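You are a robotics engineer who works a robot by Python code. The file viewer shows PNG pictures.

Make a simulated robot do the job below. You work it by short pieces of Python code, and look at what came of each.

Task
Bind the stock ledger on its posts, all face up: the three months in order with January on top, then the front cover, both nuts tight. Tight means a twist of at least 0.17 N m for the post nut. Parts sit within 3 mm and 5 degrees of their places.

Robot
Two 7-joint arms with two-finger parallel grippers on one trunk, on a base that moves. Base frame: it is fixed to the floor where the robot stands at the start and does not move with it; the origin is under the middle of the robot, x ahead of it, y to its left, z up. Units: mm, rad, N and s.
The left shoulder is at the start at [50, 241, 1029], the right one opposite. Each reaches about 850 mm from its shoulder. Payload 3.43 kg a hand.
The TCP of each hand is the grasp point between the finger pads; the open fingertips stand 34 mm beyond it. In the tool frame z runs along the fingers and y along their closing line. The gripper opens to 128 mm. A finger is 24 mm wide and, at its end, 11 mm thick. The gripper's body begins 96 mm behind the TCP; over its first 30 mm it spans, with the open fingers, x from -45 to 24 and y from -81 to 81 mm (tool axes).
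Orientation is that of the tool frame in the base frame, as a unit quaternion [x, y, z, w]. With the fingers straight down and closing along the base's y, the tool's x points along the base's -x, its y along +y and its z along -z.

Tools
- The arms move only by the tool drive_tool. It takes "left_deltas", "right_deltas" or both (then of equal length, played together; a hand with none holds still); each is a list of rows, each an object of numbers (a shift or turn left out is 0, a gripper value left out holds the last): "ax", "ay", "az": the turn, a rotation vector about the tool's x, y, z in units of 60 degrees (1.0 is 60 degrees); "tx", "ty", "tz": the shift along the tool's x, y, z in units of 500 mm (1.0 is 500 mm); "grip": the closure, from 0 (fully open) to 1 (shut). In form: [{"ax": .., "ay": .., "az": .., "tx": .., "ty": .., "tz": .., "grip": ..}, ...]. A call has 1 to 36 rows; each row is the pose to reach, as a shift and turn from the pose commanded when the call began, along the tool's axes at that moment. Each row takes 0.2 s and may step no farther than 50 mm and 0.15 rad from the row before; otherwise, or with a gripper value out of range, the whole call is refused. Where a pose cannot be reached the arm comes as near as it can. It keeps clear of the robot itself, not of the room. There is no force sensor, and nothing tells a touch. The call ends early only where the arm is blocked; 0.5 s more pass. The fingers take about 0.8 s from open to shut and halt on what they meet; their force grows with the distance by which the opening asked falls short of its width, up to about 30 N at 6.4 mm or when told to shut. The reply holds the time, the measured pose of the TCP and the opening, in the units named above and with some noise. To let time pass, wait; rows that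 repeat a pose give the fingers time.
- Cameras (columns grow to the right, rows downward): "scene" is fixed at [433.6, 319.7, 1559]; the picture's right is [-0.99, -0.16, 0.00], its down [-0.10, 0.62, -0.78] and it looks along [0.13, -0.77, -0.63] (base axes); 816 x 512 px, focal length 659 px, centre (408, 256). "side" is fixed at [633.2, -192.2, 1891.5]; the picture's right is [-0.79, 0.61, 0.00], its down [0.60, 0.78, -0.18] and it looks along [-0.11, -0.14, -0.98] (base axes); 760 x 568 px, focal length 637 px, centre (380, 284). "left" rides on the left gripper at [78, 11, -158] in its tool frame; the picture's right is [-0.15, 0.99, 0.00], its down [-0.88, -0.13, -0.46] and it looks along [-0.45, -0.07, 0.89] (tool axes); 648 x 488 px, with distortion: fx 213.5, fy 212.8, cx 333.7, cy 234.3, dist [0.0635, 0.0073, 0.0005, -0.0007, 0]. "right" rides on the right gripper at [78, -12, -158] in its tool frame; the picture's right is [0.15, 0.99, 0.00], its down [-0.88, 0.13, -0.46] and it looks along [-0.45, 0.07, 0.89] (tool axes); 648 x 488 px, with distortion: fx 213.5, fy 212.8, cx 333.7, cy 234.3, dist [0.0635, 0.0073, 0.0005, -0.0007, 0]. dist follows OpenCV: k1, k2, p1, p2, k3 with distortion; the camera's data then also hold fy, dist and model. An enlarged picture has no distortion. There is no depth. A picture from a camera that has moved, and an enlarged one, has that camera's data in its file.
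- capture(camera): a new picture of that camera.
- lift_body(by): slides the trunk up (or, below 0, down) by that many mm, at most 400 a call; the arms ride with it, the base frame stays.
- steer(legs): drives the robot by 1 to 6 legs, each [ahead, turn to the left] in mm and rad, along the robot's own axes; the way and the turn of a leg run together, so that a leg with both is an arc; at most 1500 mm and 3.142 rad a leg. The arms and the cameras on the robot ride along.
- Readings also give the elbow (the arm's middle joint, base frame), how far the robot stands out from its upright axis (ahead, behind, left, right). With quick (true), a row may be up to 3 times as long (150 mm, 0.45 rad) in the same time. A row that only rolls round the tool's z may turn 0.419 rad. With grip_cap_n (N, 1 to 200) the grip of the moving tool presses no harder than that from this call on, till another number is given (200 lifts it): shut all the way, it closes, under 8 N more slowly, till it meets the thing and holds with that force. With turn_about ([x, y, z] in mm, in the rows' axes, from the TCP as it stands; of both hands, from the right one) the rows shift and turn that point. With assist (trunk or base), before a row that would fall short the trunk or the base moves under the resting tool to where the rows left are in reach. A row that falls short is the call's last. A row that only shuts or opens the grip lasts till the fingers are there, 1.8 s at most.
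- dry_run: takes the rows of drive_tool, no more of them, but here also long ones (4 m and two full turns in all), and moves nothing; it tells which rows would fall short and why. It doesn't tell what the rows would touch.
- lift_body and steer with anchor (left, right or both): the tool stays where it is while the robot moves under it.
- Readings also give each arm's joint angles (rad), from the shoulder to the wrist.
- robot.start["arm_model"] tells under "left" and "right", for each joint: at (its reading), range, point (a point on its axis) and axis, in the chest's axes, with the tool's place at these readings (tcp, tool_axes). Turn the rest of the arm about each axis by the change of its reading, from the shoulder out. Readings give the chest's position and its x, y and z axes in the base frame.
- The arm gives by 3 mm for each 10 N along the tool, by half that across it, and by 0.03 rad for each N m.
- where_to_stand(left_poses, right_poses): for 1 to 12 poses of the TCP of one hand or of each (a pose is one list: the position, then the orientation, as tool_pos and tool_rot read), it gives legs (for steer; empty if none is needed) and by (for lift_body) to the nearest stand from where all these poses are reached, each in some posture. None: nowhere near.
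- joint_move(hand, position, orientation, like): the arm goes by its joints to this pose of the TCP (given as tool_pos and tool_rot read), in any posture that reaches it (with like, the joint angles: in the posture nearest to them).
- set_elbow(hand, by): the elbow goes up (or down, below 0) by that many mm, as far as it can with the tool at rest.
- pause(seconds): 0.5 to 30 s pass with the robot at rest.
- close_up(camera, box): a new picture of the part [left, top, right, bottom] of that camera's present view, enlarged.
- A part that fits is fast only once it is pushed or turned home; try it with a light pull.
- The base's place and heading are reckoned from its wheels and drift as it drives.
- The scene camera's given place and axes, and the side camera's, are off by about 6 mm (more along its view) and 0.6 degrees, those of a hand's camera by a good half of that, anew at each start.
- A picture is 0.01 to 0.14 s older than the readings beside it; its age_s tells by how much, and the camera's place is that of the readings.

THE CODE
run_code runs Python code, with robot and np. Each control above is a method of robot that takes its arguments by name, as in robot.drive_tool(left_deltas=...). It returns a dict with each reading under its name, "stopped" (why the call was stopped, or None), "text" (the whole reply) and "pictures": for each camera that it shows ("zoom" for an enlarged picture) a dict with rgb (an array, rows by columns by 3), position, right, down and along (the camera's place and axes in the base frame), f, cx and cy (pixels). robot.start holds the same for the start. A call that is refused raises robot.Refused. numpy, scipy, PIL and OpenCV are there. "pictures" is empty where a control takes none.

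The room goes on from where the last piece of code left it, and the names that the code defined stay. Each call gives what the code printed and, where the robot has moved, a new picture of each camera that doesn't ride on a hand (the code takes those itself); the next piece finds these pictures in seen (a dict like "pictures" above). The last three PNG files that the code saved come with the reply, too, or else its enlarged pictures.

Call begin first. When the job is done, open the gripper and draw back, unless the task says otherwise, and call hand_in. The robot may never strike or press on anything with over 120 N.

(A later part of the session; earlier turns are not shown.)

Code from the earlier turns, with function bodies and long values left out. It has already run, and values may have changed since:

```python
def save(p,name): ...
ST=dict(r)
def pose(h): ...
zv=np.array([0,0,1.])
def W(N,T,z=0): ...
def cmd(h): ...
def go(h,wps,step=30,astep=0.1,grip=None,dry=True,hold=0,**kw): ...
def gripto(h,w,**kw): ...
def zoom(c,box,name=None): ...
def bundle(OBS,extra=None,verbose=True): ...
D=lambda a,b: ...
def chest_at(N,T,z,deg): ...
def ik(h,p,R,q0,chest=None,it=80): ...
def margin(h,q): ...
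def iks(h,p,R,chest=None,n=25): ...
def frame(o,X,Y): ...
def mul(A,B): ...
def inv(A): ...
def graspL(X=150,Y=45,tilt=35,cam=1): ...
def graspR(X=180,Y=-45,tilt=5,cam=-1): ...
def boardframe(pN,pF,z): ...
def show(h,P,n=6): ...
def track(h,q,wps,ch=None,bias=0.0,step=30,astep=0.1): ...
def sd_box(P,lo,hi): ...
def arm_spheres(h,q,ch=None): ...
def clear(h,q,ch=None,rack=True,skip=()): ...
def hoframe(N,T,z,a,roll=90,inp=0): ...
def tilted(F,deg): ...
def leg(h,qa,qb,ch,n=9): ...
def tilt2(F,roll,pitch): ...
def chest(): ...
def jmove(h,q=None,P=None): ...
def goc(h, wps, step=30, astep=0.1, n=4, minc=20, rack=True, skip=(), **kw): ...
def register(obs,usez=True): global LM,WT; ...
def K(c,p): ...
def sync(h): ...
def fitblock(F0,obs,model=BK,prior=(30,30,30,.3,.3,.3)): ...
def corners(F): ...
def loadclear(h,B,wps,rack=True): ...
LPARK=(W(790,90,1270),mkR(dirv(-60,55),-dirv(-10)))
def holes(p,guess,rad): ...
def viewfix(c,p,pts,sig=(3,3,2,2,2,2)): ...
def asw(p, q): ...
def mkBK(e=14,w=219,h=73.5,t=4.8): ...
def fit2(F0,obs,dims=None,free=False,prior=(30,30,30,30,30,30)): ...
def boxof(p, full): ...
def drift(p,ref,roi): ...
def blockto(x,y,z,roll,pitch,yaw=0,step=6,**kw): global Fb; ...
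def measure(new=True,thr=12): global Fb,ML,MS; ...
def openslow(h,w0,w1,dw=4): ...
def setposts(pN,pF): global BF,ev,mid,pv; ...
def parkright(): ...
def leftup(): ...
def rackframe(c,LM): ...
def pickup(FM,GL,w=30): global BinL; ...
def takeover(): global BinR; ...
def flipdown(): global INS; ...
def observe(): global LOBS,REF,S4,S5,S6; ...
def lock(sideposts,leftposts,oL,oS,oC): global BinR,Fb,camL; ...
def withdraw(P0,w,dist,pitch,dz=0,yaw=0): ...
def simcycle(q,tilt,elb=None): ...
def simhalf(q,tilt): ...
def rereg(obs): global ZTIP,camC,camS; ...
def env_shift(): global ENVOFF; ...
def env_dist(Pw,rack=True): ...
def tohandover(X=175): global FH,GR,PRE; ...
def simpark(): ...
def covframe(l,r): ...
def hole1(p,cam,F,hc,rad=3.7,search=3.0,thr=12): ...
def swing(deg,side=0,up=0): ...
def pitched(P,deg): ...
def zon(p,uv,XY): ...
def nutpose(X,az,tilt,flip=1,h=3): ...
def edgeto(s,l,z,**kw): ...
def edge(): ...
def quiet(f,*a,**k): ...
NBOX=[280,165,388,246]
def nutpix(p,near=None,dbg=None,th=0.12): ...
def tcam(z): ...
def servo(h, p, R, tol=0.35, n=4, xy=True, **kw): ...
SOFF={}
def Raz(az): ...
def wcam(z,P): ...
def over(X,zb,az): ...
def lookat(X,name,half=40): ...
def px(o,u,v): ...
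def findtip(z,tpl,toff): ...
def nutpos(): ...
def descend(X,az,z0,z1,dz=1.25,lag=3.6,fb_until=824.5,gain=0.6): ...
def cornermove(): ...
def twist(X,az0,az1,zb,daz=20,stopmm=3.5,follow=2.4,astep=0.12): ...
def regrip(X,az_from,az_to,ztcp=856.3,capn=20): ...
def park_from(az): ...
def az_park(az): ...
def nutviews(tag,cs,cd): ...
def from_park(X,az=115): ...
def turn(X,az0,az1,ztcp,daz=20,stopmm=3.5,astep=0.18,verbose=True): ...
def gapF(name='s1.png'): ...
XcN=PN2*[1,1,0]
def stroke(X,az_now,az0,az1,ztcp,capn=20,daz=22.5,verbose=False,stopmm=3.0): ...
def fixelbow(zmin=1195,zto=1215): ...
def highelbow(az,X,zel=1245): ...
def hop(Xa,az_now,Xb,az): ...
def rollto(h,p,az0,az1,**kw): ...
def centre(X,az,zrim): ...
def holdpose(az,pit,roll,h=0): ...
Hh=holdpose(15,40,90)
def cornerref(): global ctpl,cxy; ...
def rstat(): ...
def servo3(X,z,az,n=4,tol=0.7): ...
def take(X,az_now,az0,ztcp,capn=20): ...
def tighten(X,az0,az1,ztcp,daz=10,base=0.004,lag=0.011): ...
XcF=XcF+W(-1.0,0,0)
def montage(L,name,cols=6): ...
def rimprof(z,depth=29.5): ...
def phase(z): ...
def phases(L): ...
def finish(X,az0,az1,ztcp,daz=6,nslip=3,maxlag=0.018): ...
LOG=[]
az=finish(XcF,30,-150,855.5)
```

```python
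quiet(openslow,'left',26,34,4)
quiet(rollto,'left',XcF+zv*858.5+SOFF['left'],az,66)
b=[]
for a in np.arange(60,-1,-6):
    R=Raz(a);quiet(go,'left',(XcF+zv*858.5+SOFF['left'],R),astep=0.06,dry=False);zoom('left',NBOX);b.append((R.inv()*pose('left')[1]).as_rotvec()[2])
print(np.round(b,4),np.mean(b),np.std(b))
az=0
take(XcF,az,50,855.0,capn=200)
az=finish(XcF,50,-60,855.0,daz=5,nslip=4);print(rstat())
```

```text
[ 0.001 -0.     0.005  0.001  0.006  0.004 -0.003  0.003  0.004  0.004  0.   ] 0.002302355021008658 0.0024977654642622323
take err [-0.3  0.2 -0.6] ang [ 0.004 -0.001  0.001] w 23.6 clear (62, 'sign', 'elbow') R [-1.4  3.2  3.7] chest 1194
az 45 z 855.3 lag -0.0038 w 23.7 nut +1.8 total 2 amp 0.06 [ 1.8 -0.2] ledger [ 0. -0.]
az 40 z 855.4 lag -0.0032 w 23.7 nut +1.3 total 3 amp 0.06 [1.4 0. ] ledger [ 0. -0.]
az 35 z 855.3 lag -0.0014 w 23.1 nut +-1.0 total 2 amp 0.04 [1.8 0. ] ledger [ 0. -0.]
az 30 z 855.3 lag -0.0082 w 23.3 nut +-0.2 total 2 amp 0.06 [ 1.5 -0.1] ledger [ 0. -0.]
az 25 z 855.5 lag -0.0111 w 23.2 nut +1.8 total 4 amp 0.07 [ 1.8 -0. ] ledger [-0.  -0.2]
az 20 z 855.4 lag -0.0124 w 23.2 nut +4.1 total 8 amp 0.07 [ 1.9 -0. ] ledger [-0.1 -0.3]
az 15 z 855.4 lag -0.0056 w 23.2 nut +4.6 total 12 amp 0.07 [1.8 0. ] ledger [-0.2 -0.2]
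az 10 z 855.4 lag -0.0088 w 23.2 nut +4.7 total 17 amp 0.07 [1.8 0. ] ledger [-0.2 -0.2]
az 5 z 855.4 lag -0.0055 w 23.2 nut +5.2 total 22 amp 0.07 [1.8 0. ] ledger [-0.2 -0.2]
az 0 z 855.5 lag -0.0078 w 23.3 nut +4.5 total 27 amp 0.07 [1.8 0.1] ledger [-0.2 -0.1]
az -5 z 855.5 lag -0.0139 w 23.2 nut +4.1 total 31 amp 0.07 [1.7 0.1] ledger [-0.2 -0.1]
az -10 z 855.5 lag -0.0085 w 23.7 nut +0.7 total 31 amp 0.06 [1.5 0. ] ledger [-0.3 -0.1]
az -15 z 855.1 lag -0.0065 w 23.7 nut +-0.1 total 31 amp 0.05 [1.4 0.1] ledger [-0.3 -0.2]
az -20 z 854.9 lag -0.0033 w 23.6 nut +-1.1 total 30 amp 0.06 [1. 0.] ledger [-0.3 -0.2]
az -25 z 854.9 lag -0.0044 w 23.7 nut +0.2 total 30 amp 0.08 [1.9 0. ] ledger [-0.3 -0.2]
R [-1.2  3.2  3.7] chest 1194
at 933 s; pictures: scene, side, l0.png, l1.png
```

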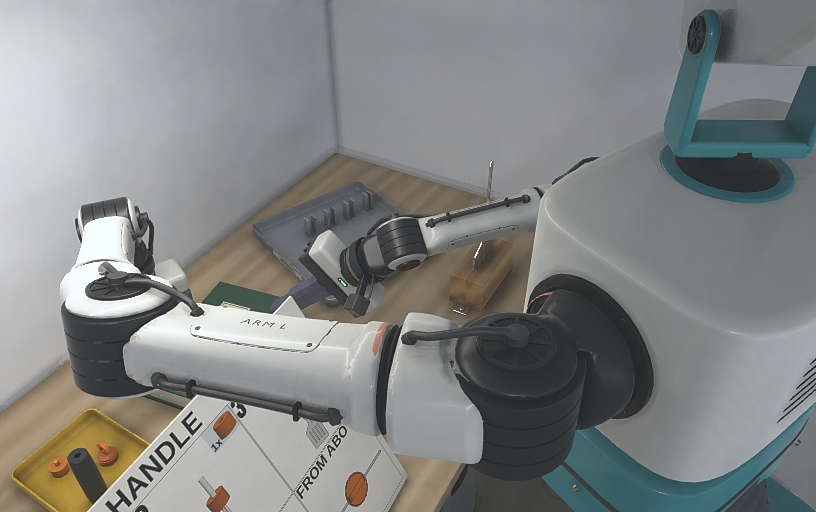

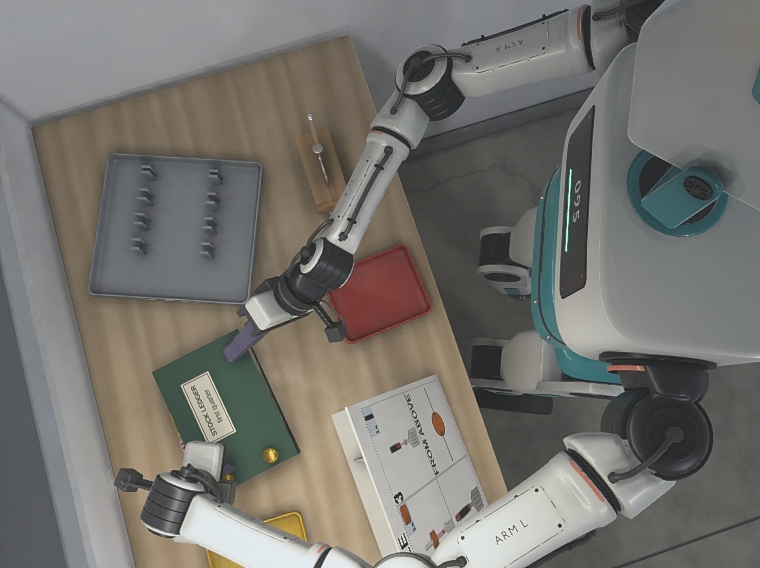

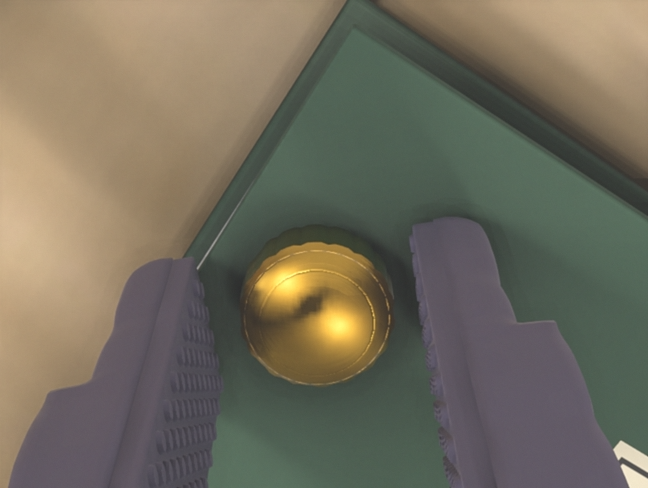

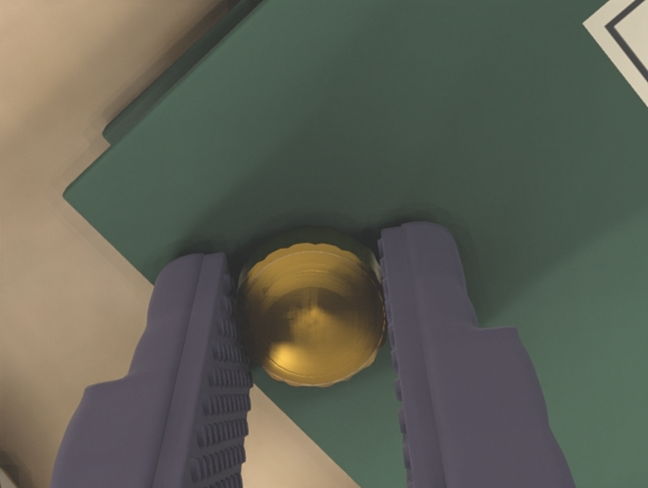

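```python
quiet(openslow,'left',26,34,4)
quiet(go,'left',(XcF+zv*880+SOFF['left'],Raz(az)),step=10)
quiet(rollto,'left',XcN+zv*900,az,-75)
highelbow(-75,XcN,1255);SOFF['left']=np.zeros(3);print(rstat())
XcN=centre(XcN,105,826.5);print(rstat())
quiet(go,'left',(XcN+zv*862+SOFF['left'],Raz(105)),step=10)
take(XcN,105,105,856.3,capn=200)
az,hit=turn(XcN,105,-215,856.3,daz=20,stopmm=3.5);print(rstat(),clear('left',ST['left_joint angles'],None,False))
z=zoom('left',NBOX,'l1.png')
```

```text
want [ 1.93  0.9  -2.13  1.53 -1.33  1.32 -0.34] [ 678.  269. 1257.]
left jmove None [857.754  38.722 949.6  ] q [1.878, 0.916, -2.058, 1.531, -1.37, 1.344, -0.328] elbow [ 683.878  270.131 1249.4  ] (77, 'sign', 'body')
[-0.197  0.175 -0.4  ]
R [-1.3  3.2  3.7] chest 1196
centre [[859.2, 40.3, 826.5], [859.4, 42.3, 826.5]] [859.3  41.3   0. ]
R [-1.3  3.2  3.7] chest 1192
take err [-0.6  0.1 -0.6] ang [-0.003 -0.003 -0.003] w 23.1 clear (44, 'sign', 'body') R [-1.3  3.3  3.7] chest 1192
az 85 z 855.8 xy [-0.5 -0.8] ang [-0.003  0.001 -0.002] w 22.8 ledger [0. 0.] 1.0
az 65 z 855.8 xy [-0.4 -0.8] ang [-0.003  0.001  0.005] w 22.8 ledger [0. 0.] 1.0
az 45 z 855.7 xy [-0.4 -0.9] ang [-0.003  0.003  0.002] w 22.8 ledger [0. 0.] 1.0
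az 25 z 855.7 xy [-0.2 -1. ] ang [-0.002  0.002 -0.003] w 22.8 ledger [0.  0.1] 1.0
az 5 z 857.4 xy [0.6 0.1] ang [-0.003  0.008 -0.003] w 22.8 ledger [0.1 0.1] 1.0
az -15 z 857.3 xy [ 0.7 -0.1] ang [ 0.001  0.002 -0.   ] w 22.8 ledger [0.1 0.2] 1.0
az -35 z 857.3 xy [ 0.6 -0.3] ang [ 0.     0.004 -0.001] w 22.8 ledger [0.1 0.2] 1.0
az -55 z 857.2 xy [ 0.4 -0.3] ang [0.002 0.003 0.   ] w 22.8 ledger [0.1 0.2] 1.0
az -75 z 857.2 xy [ 0.2 -0.3] ang [0.003 0.006 0.   ] w 22.8 ledger [0.1 0.2] 1.0
az -95 z 855.7 xy [-0.7 -0.4] ang [ 0.005  0.003 -0.002] w 22.8 ledger [0.2 0.3] 1.0
az -115 z 855.6 xy [-0.9 -0.3] ang [ 0.009 -0.001 -0.004] w 22.8 ledger [0.2 0.3] 1.0
az -135 z 855.6 xy [-1.  -0.2] ang [0.004 0.001 0.004] w 22.8 ledger [0.2 0.3] 1.0
az -155 z 855.6 xy [-0.9 -0.1] ang [ 0.002  0.002 -0.001] w 22.8 ledger [0.2 0.3] 1.0
az -175 z 855.5 xy [-0.8  0.1] ang [0.002 0.002 0.004] w 22.8 ledger [0.2 0.3] 1.0
az -195 z 856.3 xy [-1.1 -0.9] ang [ 0.003  0.001 -0.005] w 22.8 ledger [0.2 0.4] 1.0
az -215 z 856.2 xy [-1.2 -0.8] ang [0.004 0.003 0.001] w 22.8 ledger [0.2 0.4] 1.0
R [-1.4  3.5  3.7] chest 1194 (52, 'sign', 'cam')
at 963 s; pictures: scene, side, c1.png, l0.png, l1.png
```

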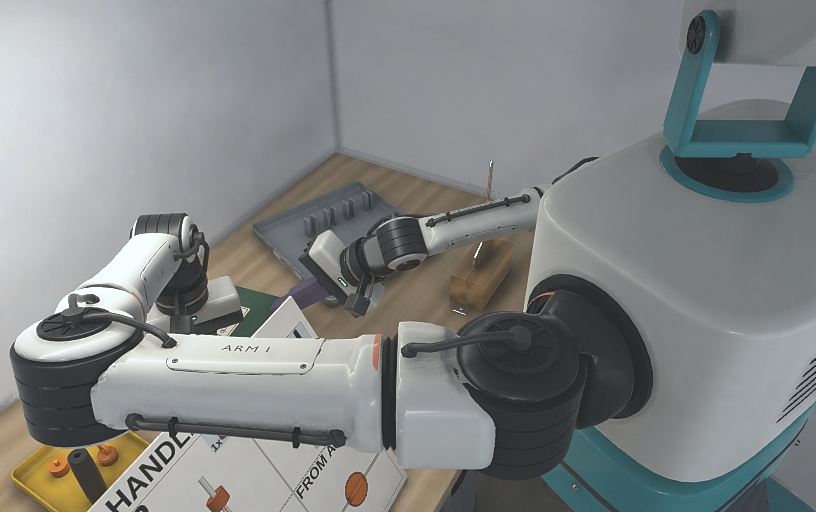

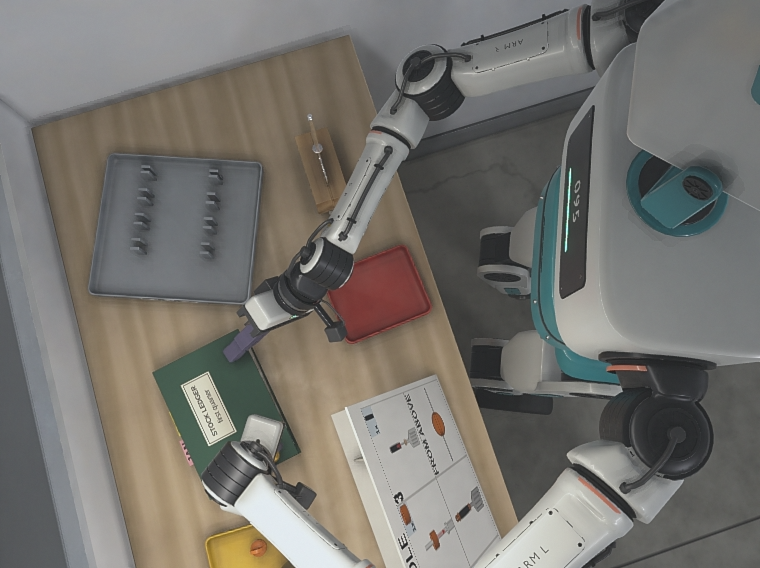

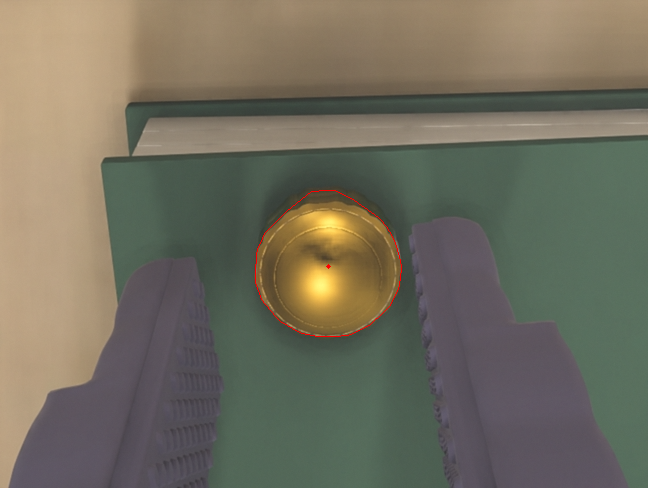

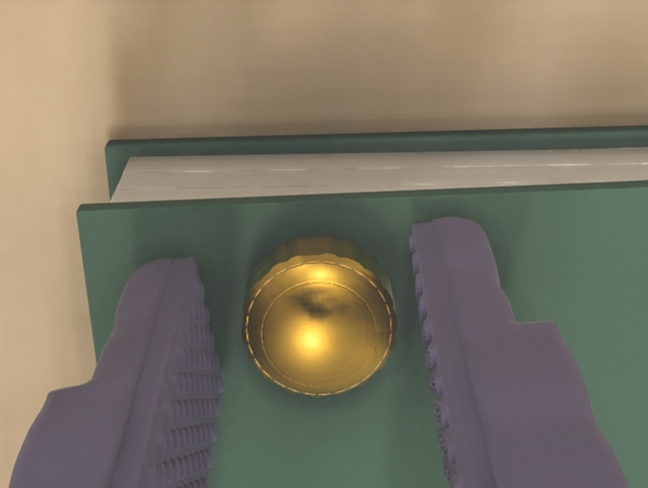

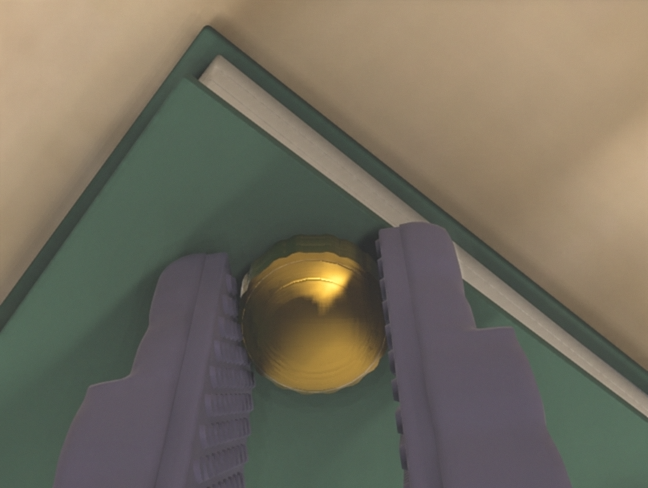

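```python
quiet(openslow,'left',26,34,4)
quiet(go,'left',(XcN+zv*880+SOFF['left'],Raz(-215)),step=10)
quiet(rollto,'left',XcN+zv*900,-215,-75)
highelbow(-75,XcN,1255);SOFF['left']=np.zeros(3)
quiet(rollto,'left',XcN+zv*880,-75,105)
quiet(go,'left',(XcN+zv*862,Raz(105)),step=10)
take(XcN,105,105,856.0,capn=200)
LOG=[]
az=finish(XcN,105,-211,856.0,daz=8,nslip=4);print(rstat(),clear('left',ST['left_joint angles'],None,False))
```

```text
want [ 1.95  0.9  -2.16  1.53 -1.31  1.3  -0.35] [ 677.  269. 1261.]
left jmove None [858.614  40.192 950.1  ] q [1.923, 0.913, -2.107, 1.532, -1.344, 1.33, -0.337] elbow [ 680.161  272.848 1253.7  ] (78, 'sign', 'body')
[-0.717 -1.136  0.1  ]
take err [-0.   0.3 -1.4] ang [-0.001 -0.001 -0.003] w 22.8 clear (44, 'sign', 'body') R [-1.4  3.6  3.7] chest 1195
az 97 z 855.0 lag -0.0047 w 22.8 nut +8.3 total 8 amp 0.07 [0.8 0.1] ledger [ 0. -0.]
az 89 z 854.9 lag -0.0015 w 22.8 nut +8.2 total 16 amp 0.07 [0.8 0.1] ledger [-0.  0.]
az 81 z 854.9 lag -0.0008 w 22.8 nut +8.0 total 24 amp 0.04 [ 0.8 -0.1] ledger [0. 0.]
az 73 z 854.9 lag -0.0034 w 22.8 nut +8.0 total 32 amp 0.07 [0.7 0.1] ledger [0. 0.]
az 65 z 854.8 lag -0.0043 w 22.8 nut +7.5 total 40 amp 0.07 [0.7 0.1] ledger [0. 0.]
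az 57 z 854.8 lag -0.0046 w 22.8 nut +7.8 total 48 amp 0.07 [0.7 0.2] ledger [0.  0.1]
az 49 z 854.8 lag -0.0043 w 22.8 nut +8.5 total 56 amp 0.08 [0.7 0.2] ledger [0.1 0.1]
az 41 z 854.8 lag -0.0002 w 22.8 nut +8.8 total 65 amp 0.07 [0.6 0.4] ledger [0.1 0.1]
az 33 z 854.7 lag -0.0001 w 22.8 nut +7.3 total 72 amp 0.08 [0.7 0. ] ledger [0.1 0. ]
az 25 z 854.7 lag -0.0031 w 22.8 nut +7.9 total 80 amp 0.08 [0.7 0.1] ledger [0.1 0. ]
az 17 z 854.7 lag -0.0028 w 22.8 nut +8.0 total 88 amp 0.08 [0.7 0.1] ledger [0.1 0.1]
az 9 z 854.7 lag -0.0021 w 22.8 nut +8.1 total 96 amp 0.08 [0.7 0. ] ledger [0.1 0.1]
az 1 z 854.7 lag -0.0026 w 22.8 nut +7.9 total 104 amp 0.08 [0.7 0.1] ledger [0.1 0.1]
az -7 z 854.8 lag -0.0037 w 22.8 nut +8.0 total 112 amp 0.08 [0.7 0.1] ledger [0.1 0.1]
az -15 z 854.8 lag -0.0046 w 22.8 nut +7.9 total 120 amp 0.08 [0.7 0. ] ledger [0.1 0.1]
az -23 z 854.8 lag -0.0025 w 22.8 nut +8.7 total 129 amp 0.07 [ 0.7 -0. ] ledger [0.2 0.1]
az -31 z 854.8 lag -0.0006 w 22.8 nut +7.7 total 137 amp 0.07 [ 0.8 -0. ] ledger [0.2 0.1]
az -39 z 854.8 lag -0.0052 w 22.8 nut +6.9 total 143 amp 0.06 [ 0.7 -0.1] ledger [0.2 0.1]
az -47 z 854.8 lag -0.0048 w 22.8 nut +8.2 total 152 amp 0.06 [ 0.7 -0.2] ledger [0.2 0.1]
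az -55 z 854.7 lag -0.0024 w 22.8 nut +8.5 total 160 amp 0.07 [ 0.7 -0. ] ledger [0.2 0.1]
az -63 z 854.7 lag -0.0055 w 22.8 nut +8.3 total 168 amp 0.07 [0.7 0. ] ledger [0.2 0.1]
az -71 z 854.7 lag -0.0022 w 22.8 nut +7.8 total 176 amp 0.06 [0.8 0. ] ledger [0.3 0.1]
az -79 z 854.7 lag -0.0017 w 22.8 nut +8.3 total 184 amp 0.07 [0.7 0. ] ledger [0.3 0.1]
az -87 z 854.7 lag -0.0089 w 22.8 nut +7.8 total 192 amp 0.07 [0.8 0. ] ledger [0.3 0.1]
az -95 z 854.7 lag -0.0064 w 22.8 nut +8.2 total 201 amp 0.07 [0.8 0. ] ledger [0.3 0.1]
az -103 z 854.7 lag -0.0123 w 22.8 nut +7.8 total 208 amp 0.06 [ 0.8 -0. ] ledger [0.3 0.1]
az -111 z 854.7 lag -0.0061 w 22.8 nut +7.7 total 216 amp 0.07 [ 0.7 -0. ] ledger [0.3 0.1]
az -119 z 854.7 lag -0.0094 w 22.8 nut +7.5 total 224 amp 0.07 [0.9 0. ] ledger [0.3 0.1]
az -127 z 854.6 lag -0.0111 w 23.1 nut +7.8 total 231 amp 0.06 [1.  0.1] ledger [0.3 0. ]
az -135 z 854.6 lag -0.0101 w 23.1 nut +8.6 total 240 amp 0.07 [0.8 0.2] ledger [0.3 0. ]
az -143 z 854.6 lag -0.0131 w 23.1 nut +7.0 total 247 amp 0.05 [0.6 0.7] ledger [0.3 0. ]
az -151 z 854.6 lag -0.0155 w 23.1 nut +8.0 total 255 amp 0.05 [0.7 0.1] ledger [0.3 0. ]
az -159 z 854.7 lag -0.0109 w 23.9 nut +0.3 total 255 amp 0.06 [ 0.2 -0.1] ledger [0.3 0.1]
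az -167 z 854.3 lag -0.0025 w 23.8 nut +0.6 total 256 amp 0.07 [1.2 0. ] ledger [0.3 0. ]
az -175 z 854.4 lag -0.0075 w 23.3 nut +-0.1 total 256 amp 0.05 [1.  0.2] ledger [0.3 0. ]
az -183 z 855.2 lag -0.0096 w 23.0 nut +-0.1 total 256 amp 0.06 [0.2 0.2] ledger [0.3 0. ]
R [0.1 4.6 4.1] chest 1195 (38, 'sign', 'cam')
at 1011 s; pictures: scene, side, l0.png, l1.png
```

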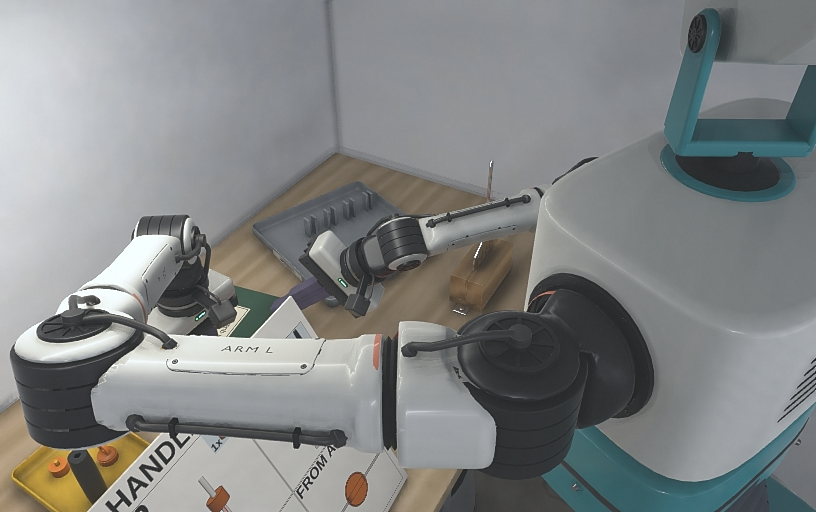

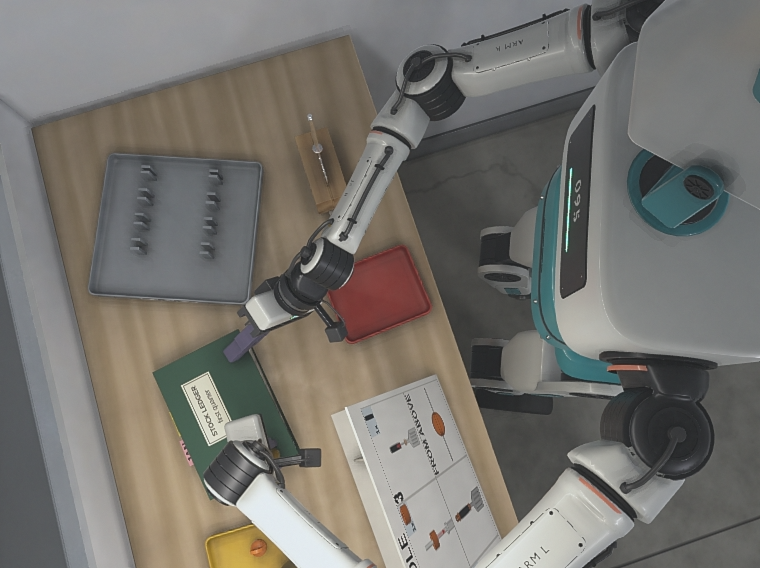

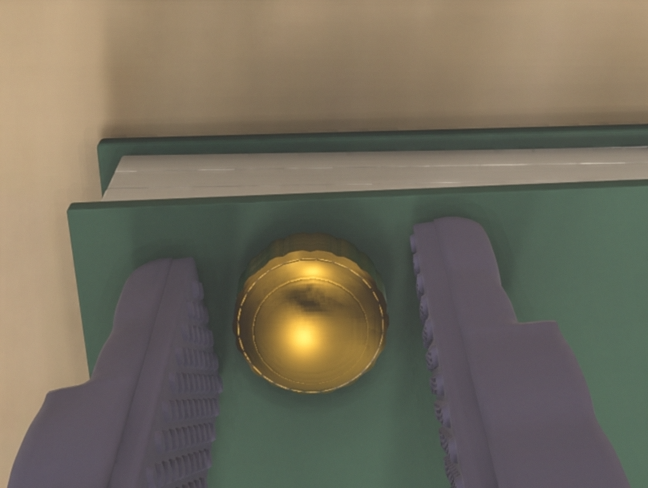

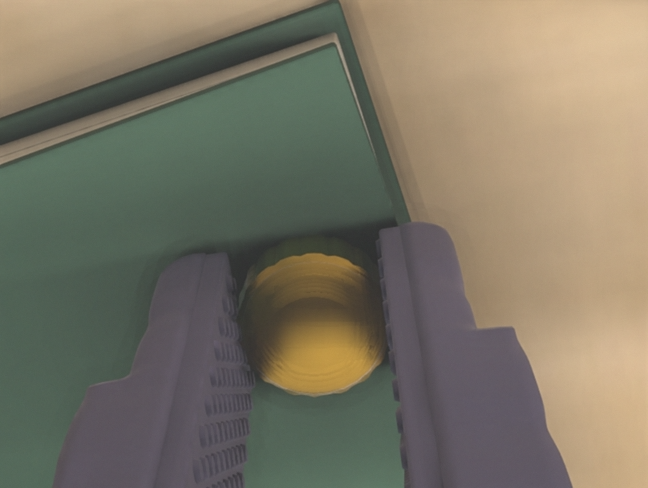

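```python
take(XcN,az,-90,855.8,capn=200)
az=finish(XcN,-90,-150,855.8,daz=6,nslip=7);print(rstat())
quiet(openslow,'left',26,34,4)
quiet(go,'left',(XcN+zv*882+SOFF['left'],Raz(az)),step=10)
quiet(rollto,'left',XcF+zv*900,az,-75)
highelbow(-75,XcF,1245);SOFF['left']=np.zeros(3)
XcF=centre(XcF,105,826)
quiet(go,'left',(XcF+zv*862,Raz(105)),step=10)
take(XcF,105,105,855.5,capn=200)
az=finish(XcF,105,33,855.5,daz=6,nslip=7);print(rstat())
```

```text
take err [ 0.2  0.2 -0.2] ang [-0.001  0.002  0.003] w 23.8 clear (41, 'sign', 'body') R [0.  4.6 4.1] chest 1195
az -96 z 856.1 lag -0.0005 w 23.9 nut +0.3 total 0 amp 0.06 [0.3 0. ] ledger [ 0. -0.]
az -102 z 855.5 lag -0.0003 w 23.6 nut +-2.0 total -2 amp 0.05 [-0.9  0.1] ledger [-0. -0.]
az -108 z 855.5 lag 0.0042 w 23.2 nut +-0.2 total -2 amp 0.06 [-0.2  0. ] ledger [-0. -0.]
az -114 z 855.6 lag -0.0128 w 23.1 nut +1.0 total -1 amp 0.06 [-0.8  0.2] ledger [-0. -0.]
az -120 z 856.4 lag -0.0161 w 23.3 nut +2.2 total 1 amp 0.08 [-0.7  0. ] ledger [-0.1 -0.1]
az -126 z 856.5 lag -0.0146 w 23.9 nut +0.2 total 2 amp 0.09 [0.1 0.1] ledger [-0.1 -0.2]
az -132 z 856.5 lag -0.0028 w 24.0 nut +0.7 total 2 amp 0.06 [-1.   0.4] ledger [-0.1 -0.2]
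az -138 z 856.5 lag -0.0071 w 23.9 nut +-1.6 total 1 amp 0.05 [-0.2  0.5] ledger [-0.1 -0.2]
az -144 z 856.6 lag 0.0020 w 23.3 nut +1.2 total 2 amp 0.08 [-0.6  0.3] ledger [-0.1 -0.3]
az -150 z 856.7 lag -0.0082 w 23.0 nut +-0.4 total 2 amp 0.06 [ 0.2 -0. ] ledger [-0.1 -0.3]
R [0.2 4.5 4.1] chest 1195
want [ 1.83  0.75 -2.11  1.09 -1.23  1.35 -0.63] [ 698.  223. 1245.]
left jmove None [937.252  52.054 950.5  ] q [1.806, 0.759, -2.063, 1.086, -1.265, 1.368, -0.62] elbow [ 696.328  222.562 1241.6  ] (120, 'sign', 'elbow')
[-0.656 -0.099  0.5  ]
centre [[938.8, 51.2, 826.0], [937.3, 53.9, 826.0]] [938.1  52.5   0. ]
take err [ 0.8 -0.9 -1.2] ang [-0.001  0.001  0.003] w 23.3 clear (86, 'yel', 'body') R [0.1 4.5 4.1] chest 1192
az 99 z 854.8 lag -0.0110 w 23.3 nut +5.9 total 6 amp 0.03 [1.3 0.1] ledger [ 0. -0.]
az 93 z 854.8 lag -0.0117 w 23.3 nut +5.9 total 12 amp 0.02 [1.3 0.1] ledger [ 0. -0.]
az 87 z 854.8 lag -0.0076 w 23.3 nut +4.7 total 16 amp 0.02 [1.3 0.1] ledger [ 0.1 -0.1]
az 81 z 854.8 lag -0.0141 w 23.3 nut +5.4 total 22 amp 0.02 [1.3 0. ] ledger [ 0.1 -0.1]
az 75 z 854.8 lag -0.0070 w 23.3 nut +6.0 total 28 amp 0.01 [1.3 0. ] ledger [ 0.1 -0.1]
az 69 z 854.8 lag -0.0106 w 23.3 nut +5.2 total 33 amp 0.02 [1.3 0.1] ledger [ 0.1 -0.2]
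az 63 z 854.4 lag -0.0069 w 23.5 nut +2.7 total 36 amp 0.05 [2.1 0. ] ledger [ 0.1 -0.2]
az 57 z 854.5 lag -0.0090 w 24.2 nut +2.7 total 39 amp 0.06 [1.7 0.2] ledger [ 0.1 -0.3]
az 51 z 854.8 lag -0.0024 w 24.1 nut +-0.5 total 38 amp 0.04 [2.2 0. ] ledger [ 0.  -0.3]
az 45 z 853.9 lag -0.0018 w 23.3 nut +-3.4 total 35 amp 0.03 [ 1.4 -0.2] ledger [ 0.  -0.3]
az 39 z 856.1 lag -0.0006 w 23.1 nut +2.3 total 37 amp 0.06 [ 2.1 -0. ] ledger [ 0.  -0.3]
az 33 z 856.1 lag -0.0122 w 23.1 nut +1.1 total 38 amp 0.06 [ 2.1 -0. ] ledger [-0.  -0.4]
R [-0.   4.5  4.1] chest 1192
at 1051 s; pictures: scene, side, c1.png, l0.png, l1.png
```

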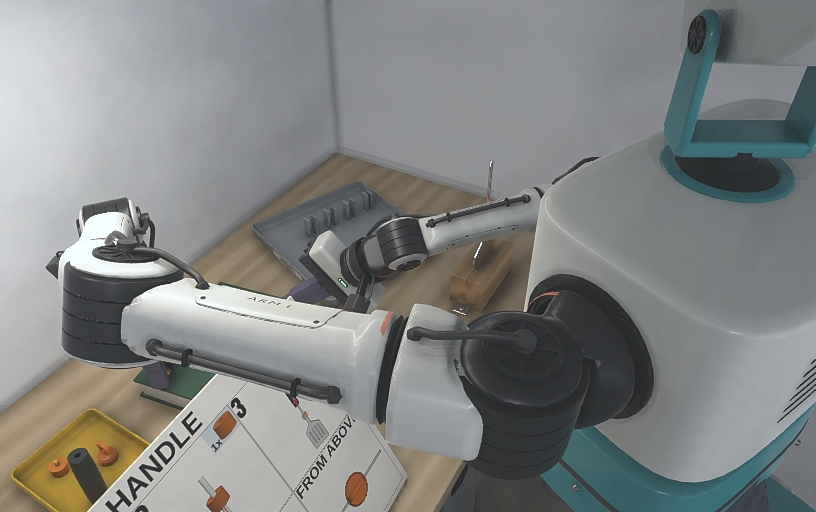

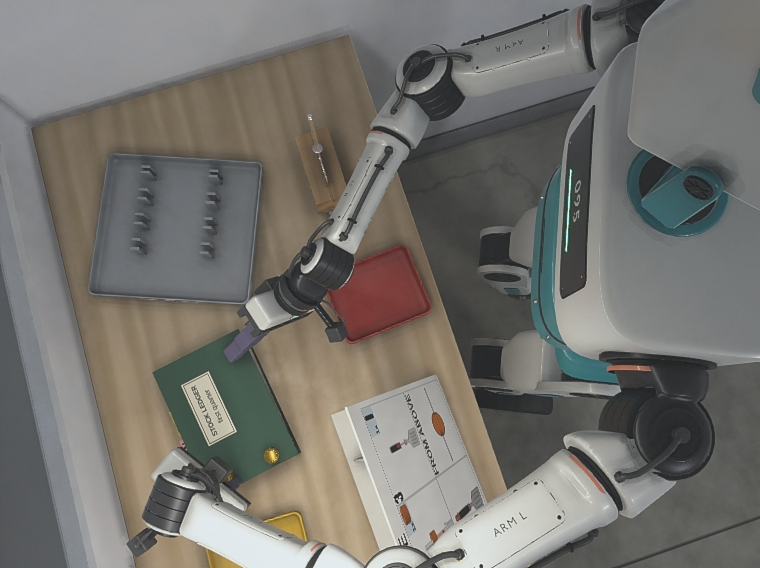

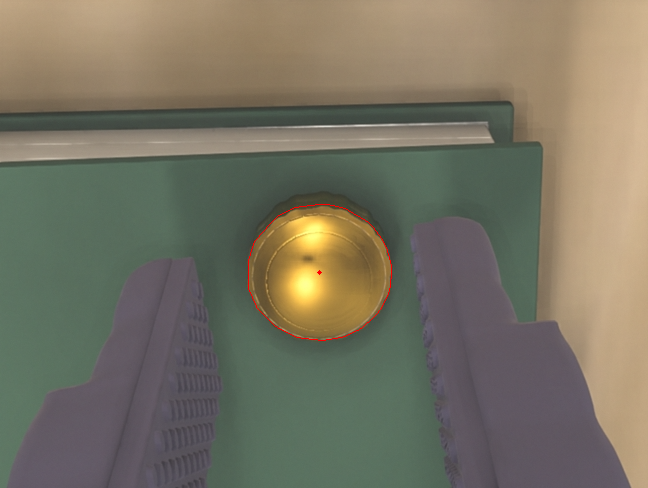

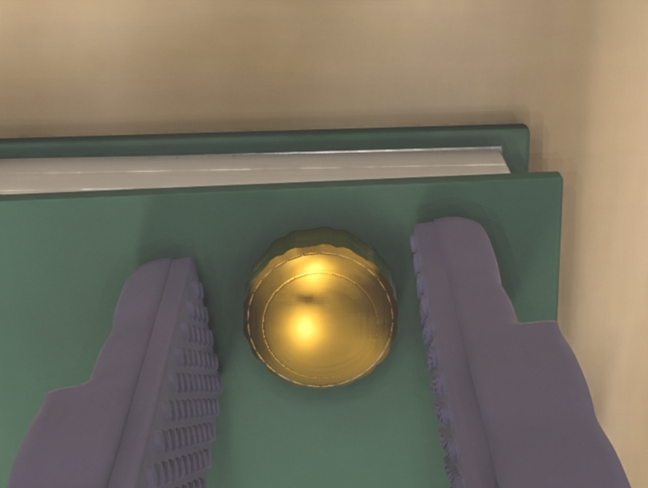

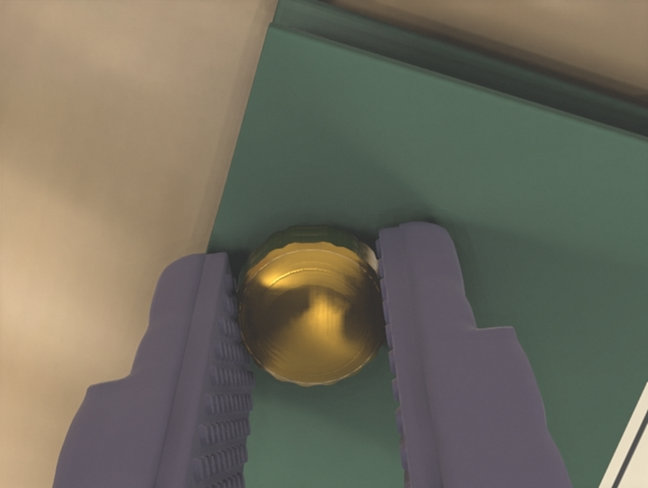

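```python
def baseline(X,az_now,a0,a1,z=858.5):
    quiet(openslow,'left',26,34,4);quiet(rollto,'left',X+zv*z+SOFF['left'],az_now,a0+6);b=[]
    for a in np.arange(a0,a1-1,-6):
        R=Raz(a);quiet(go,'left',(X+zv*z+SOFF['left'],R),astep=0.06,dry=False);zoom('left',NBOX);b.append((R.inv()*pose('left')[1]).as_rotvec()[2])
    print('unloaded lag',round(np.mean(b),4),'+-',round(np.std(b),4));return a
az=baseline(XcF,az,99,39)
take(XcF,az,105,855.5,capn=200)
az=finish(XcF,105,21,855.5,daz=6,nslip=7);print(rstat())
```

```text
unloaded lag -0.0007 +- 0.0023
take err [-0.5 -0.5  1.4] ang [-0.005  0.006  0.006] w 23.1 clear (78, 'sign', 'elbow') R [-0.   4.5  4.1] chest 1192
az 99 z 857.1 lag -0.0082 w 23.1 nut +5.6 total 6 amp 0.04 [1.3 0.2] ledger [ 0. -0.]
az 93 z 857.1 lag -0.0061 w 23.5 nut +2.5 total 8 amp 0.06 [1.2 0.1] ledger [ 0. -0.]
az 87 z 857.1 lag -0.0048 w 24.0 nut +0.6 total 9 amp 0.05 [1.9 0.2] ledger [ 0. -0.]
az 81 z 857.2 lag -0.0080 w 24.0 nut +-1.1 total 8 amp 0.02 [1.8 0.1] ledger [ 0. -0.]
az 75 z 857.2 lag -0.0043 w 24.0 nut +-1.2 total 6 amp 0.06 [1.8 0.2] ledger [ 0. -0.]
az 69 z 857.2 lag 0.0001 w 23.0 nut +1.4 total 8 amp 0.06 [1.3 0.1] ledger [ 0. -0.]
az 63 z 857.2 lag -0.0106 w 23.0 nut +0.3 total 8 amp 0.02 [1.2 0.2] ledger [ 0. -0.]
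az 57 z 857.2 lag -0.0090 w 23.8 nut +-2.1 total 6 amp 0.05 [1.4 0.3] ledger [ 0.1 -0. ]
az 51 z 857.3 lag -0.0087 w 23.7 nut +2.2 total 8 amp 0.07 [1.5 0.3] ledger [ 0.1 -0. ]
az 45 z 855.9 lag -0.0057 w 23.8 nut +0.6 total 9 amp 0.04 [2.3 0.1] ledger [ 0.1 -0. ]
az 39 z 855.8 lag -0.0026 w 23.6 nut +-2.7 total 6 amp 0.05 [1.7 0.1] ledger [ 0.1 -0. ]
az 33 z 855.8 lag 0.0039 w 23.2 nut +0.9 total 7 amp 0.07 [2.1 0.1] ledger [ 0.1 -0. ]
az 27 z 856.0 lag -0.0104 w 23.2 nut +0.8 total 8 amp 0.06 [1.1 0. ] ledger [ 0.1 -0. ]
az 21 z 856.0 lag -0.0109 w 23.2 nut +4.0 total 12 amp 0.05 [1.2 0.1] ledger [ 0.1 -0. ]
R [-0.1  4.4  4.1] chest 1192
at 1078 s; pictures: scene, side, l0.png, l1.png
```

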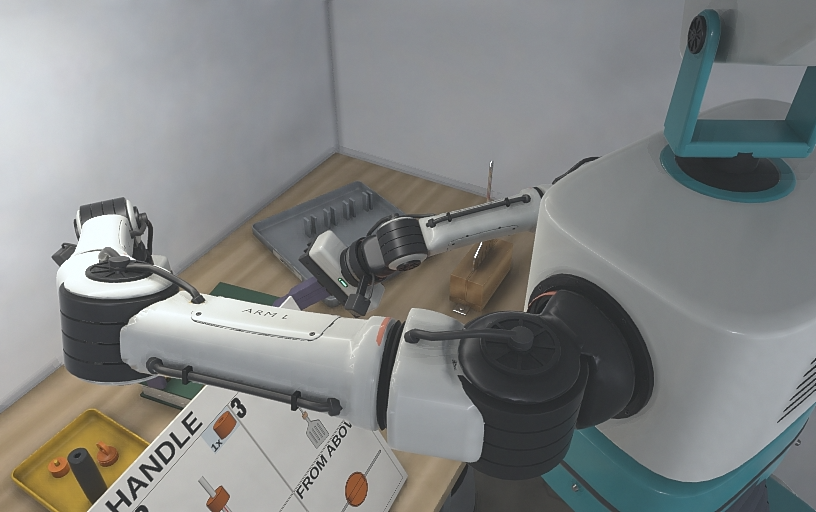

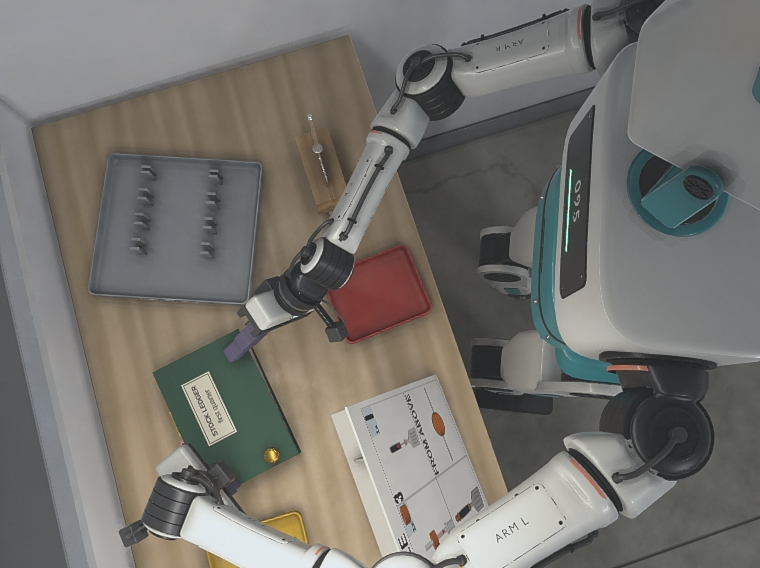

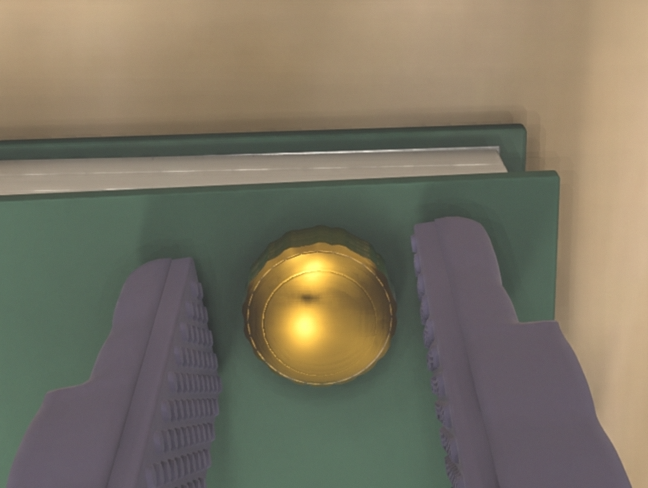

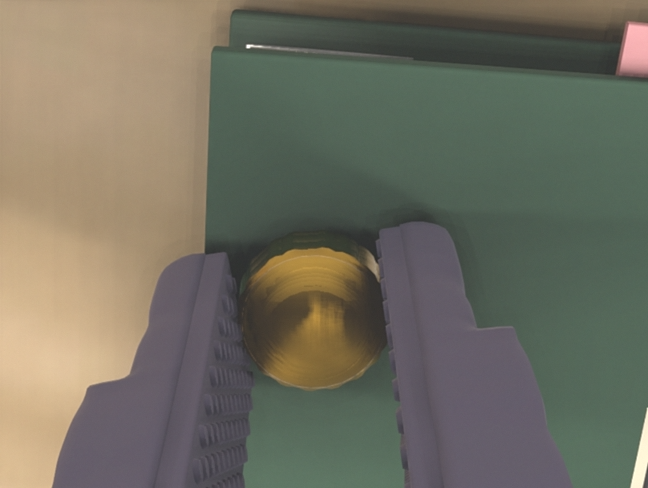

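```python
quiet(openslow,'left',26,34,4)
quiet(go,'left',(XcF+zv*882+SOFF['left'],Raz(az)),step=10)
quiet(rollto,'left',XcN+zv*900,az,-75)
highelbow(-75,XcN,1255);SOFF['left']=np.zeros(3)
XcN=centre(XcN,105,826)
quiet(go,'left',(XcN+zv*862,Raz(105)),step=10)
az=baseline(XcN,105,93,45,z=860)
take(XcN,az,99,855.8,capn=200)
az=finish(XcN,99,21,855.8,daz=6,nslip=11);print(rstat(),clear('left',ST['left_joint angles'],None,False))
```

```text
want [ 1.93  0.9  -2.13  1.53 -1.33  1.31 -0.34] [ 678.  270. 1259.]
left jmove None [859.845  42.112 949.3  ] q [1.883, 0.922, -2.066, 1.531, -1.374, 1.337, -0.332] elbow [ 679.811  274.74  1249.2  ] (79, 'sign', 'body')
[ 0.514  0.784 -0.7  ]
centre [[860.2, 41.2, 826.0], [858.4, 42.5, 826.0]] [859.3  41.9   0. ]
unloaded lag -0.0007 +- 0.0027
take err [ 0.7 -0.1 -0.1] ang [-0.002 -0.004 -0.004] w 22.9 clear (42, 'sign', 'body') R [-0.   4.4  4.1] chest 1205
az 93 z 856.1 lag -0.0117 w 22.9 nut +5.6 total 6 amp 0.03 [0.9 0.1] ledger [ 0. -0.]
az 87 z 856.1 lag -0.0148 w 22.9 nut +5.9 total 11 amp 0.02 [0.9 0.1] ledger [ 0. -0.]
az 81 z 856.0 lag -0.0097 w 22.9 nut +4.9 total 16 amp 0.05 [ 0.9 -0.1] ledger [ 0.  -0.1]
az 75 z 856.0 lag -0.0114 w 23.0 nut +5.9 total 22 amp 0.05 [ 0.9 -0.2] ledger [ 0.  -0.1]
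az 69 z 856.0 lag -0.0088 w 23.0 nut +5.5 total 28 amp 0.05 [ 0.9 -0.2] ledger [ 0.1 -0.1]
az 63 z 855.9 lag -0.0069 w 23.7 nut +0.4 total 28 amp 0.07 [1.1 0.1] ledger [ 0.1 -0.1]
az 57 z 855.6 lag -0.0027 w 23.8 nut +1.0 total 29 amp 0.07 [ 0.4 -0. ] ledger [ 0.  -0.1]
az 51 z 855.6 lag -0.0068 w 23.7 nut +0.4 total 30 amp 0.04 [1.  0.1] ledger [ 0.  -0.1]
az 45 z 855.0 lag -0.0057 w 23.7 nut +-3.1 total 27 amp 0.04 [1.3 0.3] ledger [ 0.  -0.1]
az 39 z 855.0 lag -0.0045 w 23.2 nut +1.9 total 29 amp 0.06 [1.3 0.3] ledger [ 0.1 -0.1]
az 33 z 856.1 lag -0.0060 w 23.2 nut +1.9 total 30 amp 0.06 [0.5 0. ] ledger [ 0.1 -0.1]
az 27 z 856.1 lag -0.0124 w 23.6 nut +2.9 total 33 amp 0.05 [ 0.7 -0. ] ledger [ 0.  -0.1]
az 21 z 856.0 lag -0.0109 w 23.7 nut +-0.3 total 33 amp 0.07 [ 0.8 -0.1] ledger [ 0.1 -0.1]
R [-0.   4.5  4.1] chest 1205 (61, 'sign', 'motor')
at 1115 s; pictures: scene, side, c1.png, l0.png, l1.png
```

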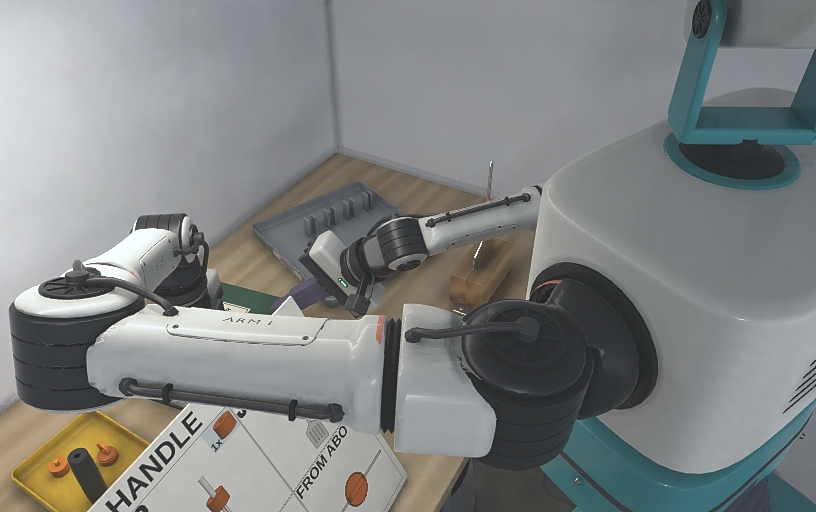

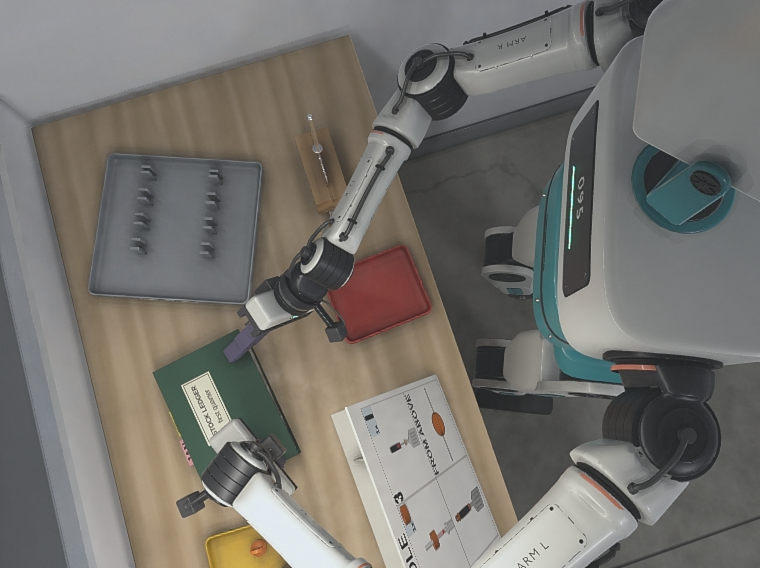

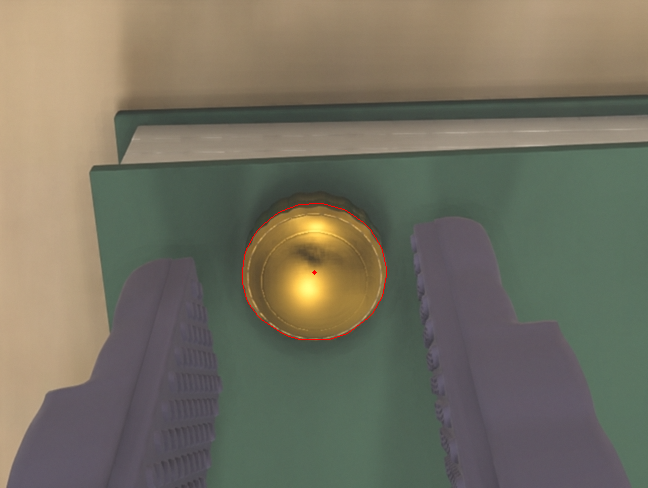

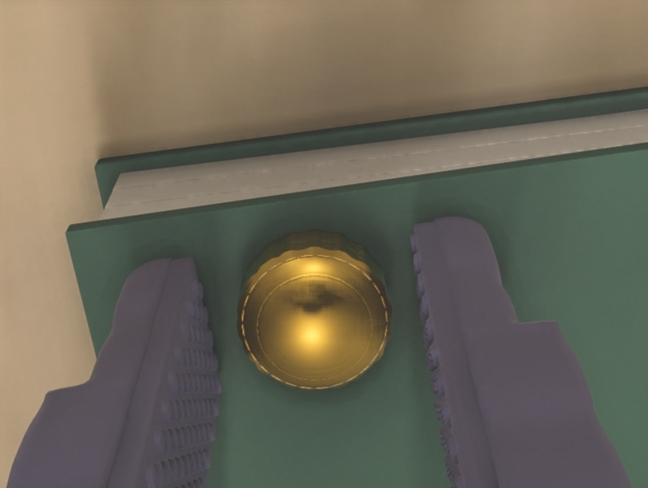

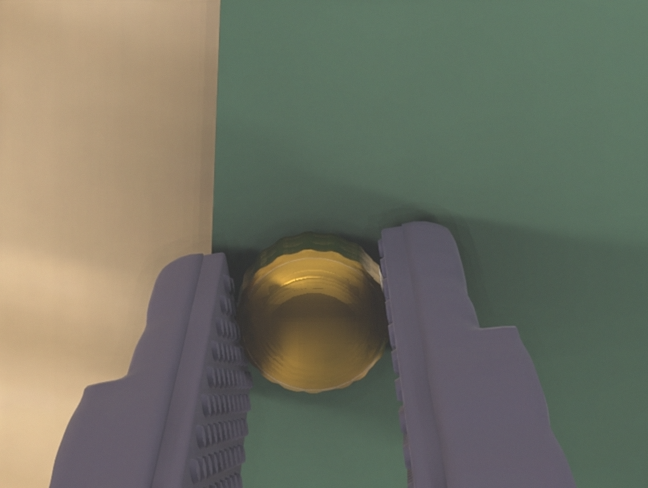

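```python
quiet(openslow,'left',26,38,4)
p,R=cmd('left');quiet(go,'left',(p+zv*60,R),step=12)
pp=W(885,40,1000);quiet(rollto,'left',pp,az,-175)
zt=zoom('left',[190,90,470,300],'l1.png')
goc('left',LPARK,step=35,rack=False);gripto('left',90)
go('right',(Hh[0]+zv*30,Hh[1]),step=8)
pr=zoom('right',[200,0,470,260],'r1.png')
goc('right',[(Hh[0]+W(-15,0,220),Hh[1])],step=25,minc=20,rack=False)
a2,b2=gapF('s1.png')
```

```text
left at [ 789.817   88.756 1269.   ] err [-0.183 -1.244 -1.   ] grip 37.9 elbow [ 587.264  382.153 1263.1  ] q [2.243, 1.36, -1.454, 1.787, -1.182, 1.67, -2.201] worst (159, 'sign', 'elbow')
left width 90.2 None
right at [ 851.749 -141.884  877.3  ] err [-1.183  3.226 -0.124] [0.001 0.003 0.   ] grip 0.1 elbow [ 453.815 -388.669 1057.6  ] q [1.059, -0.012, -1.447, 1.225, 0.485, -0.791, 2.34]
right at [ 838.198 -144.654 1069.   ] err [0.267 0.455 1.576] grip 0.1 elbow [ 476.834 -416.917 1145.6  ] q [1.36, 0.031, -1.267, 1.482, 0.771, -1.155, 2.299] worst (77, 'spat', 'fore')
[361.7 266. ] 0.99
[365.6 313.1] 0.99
[935.322  54.335 826.305] [0.3, 0.3] gap -0.42
at 1130 s; pictures: scene, side, l1.png, r1.png, s1.png
```

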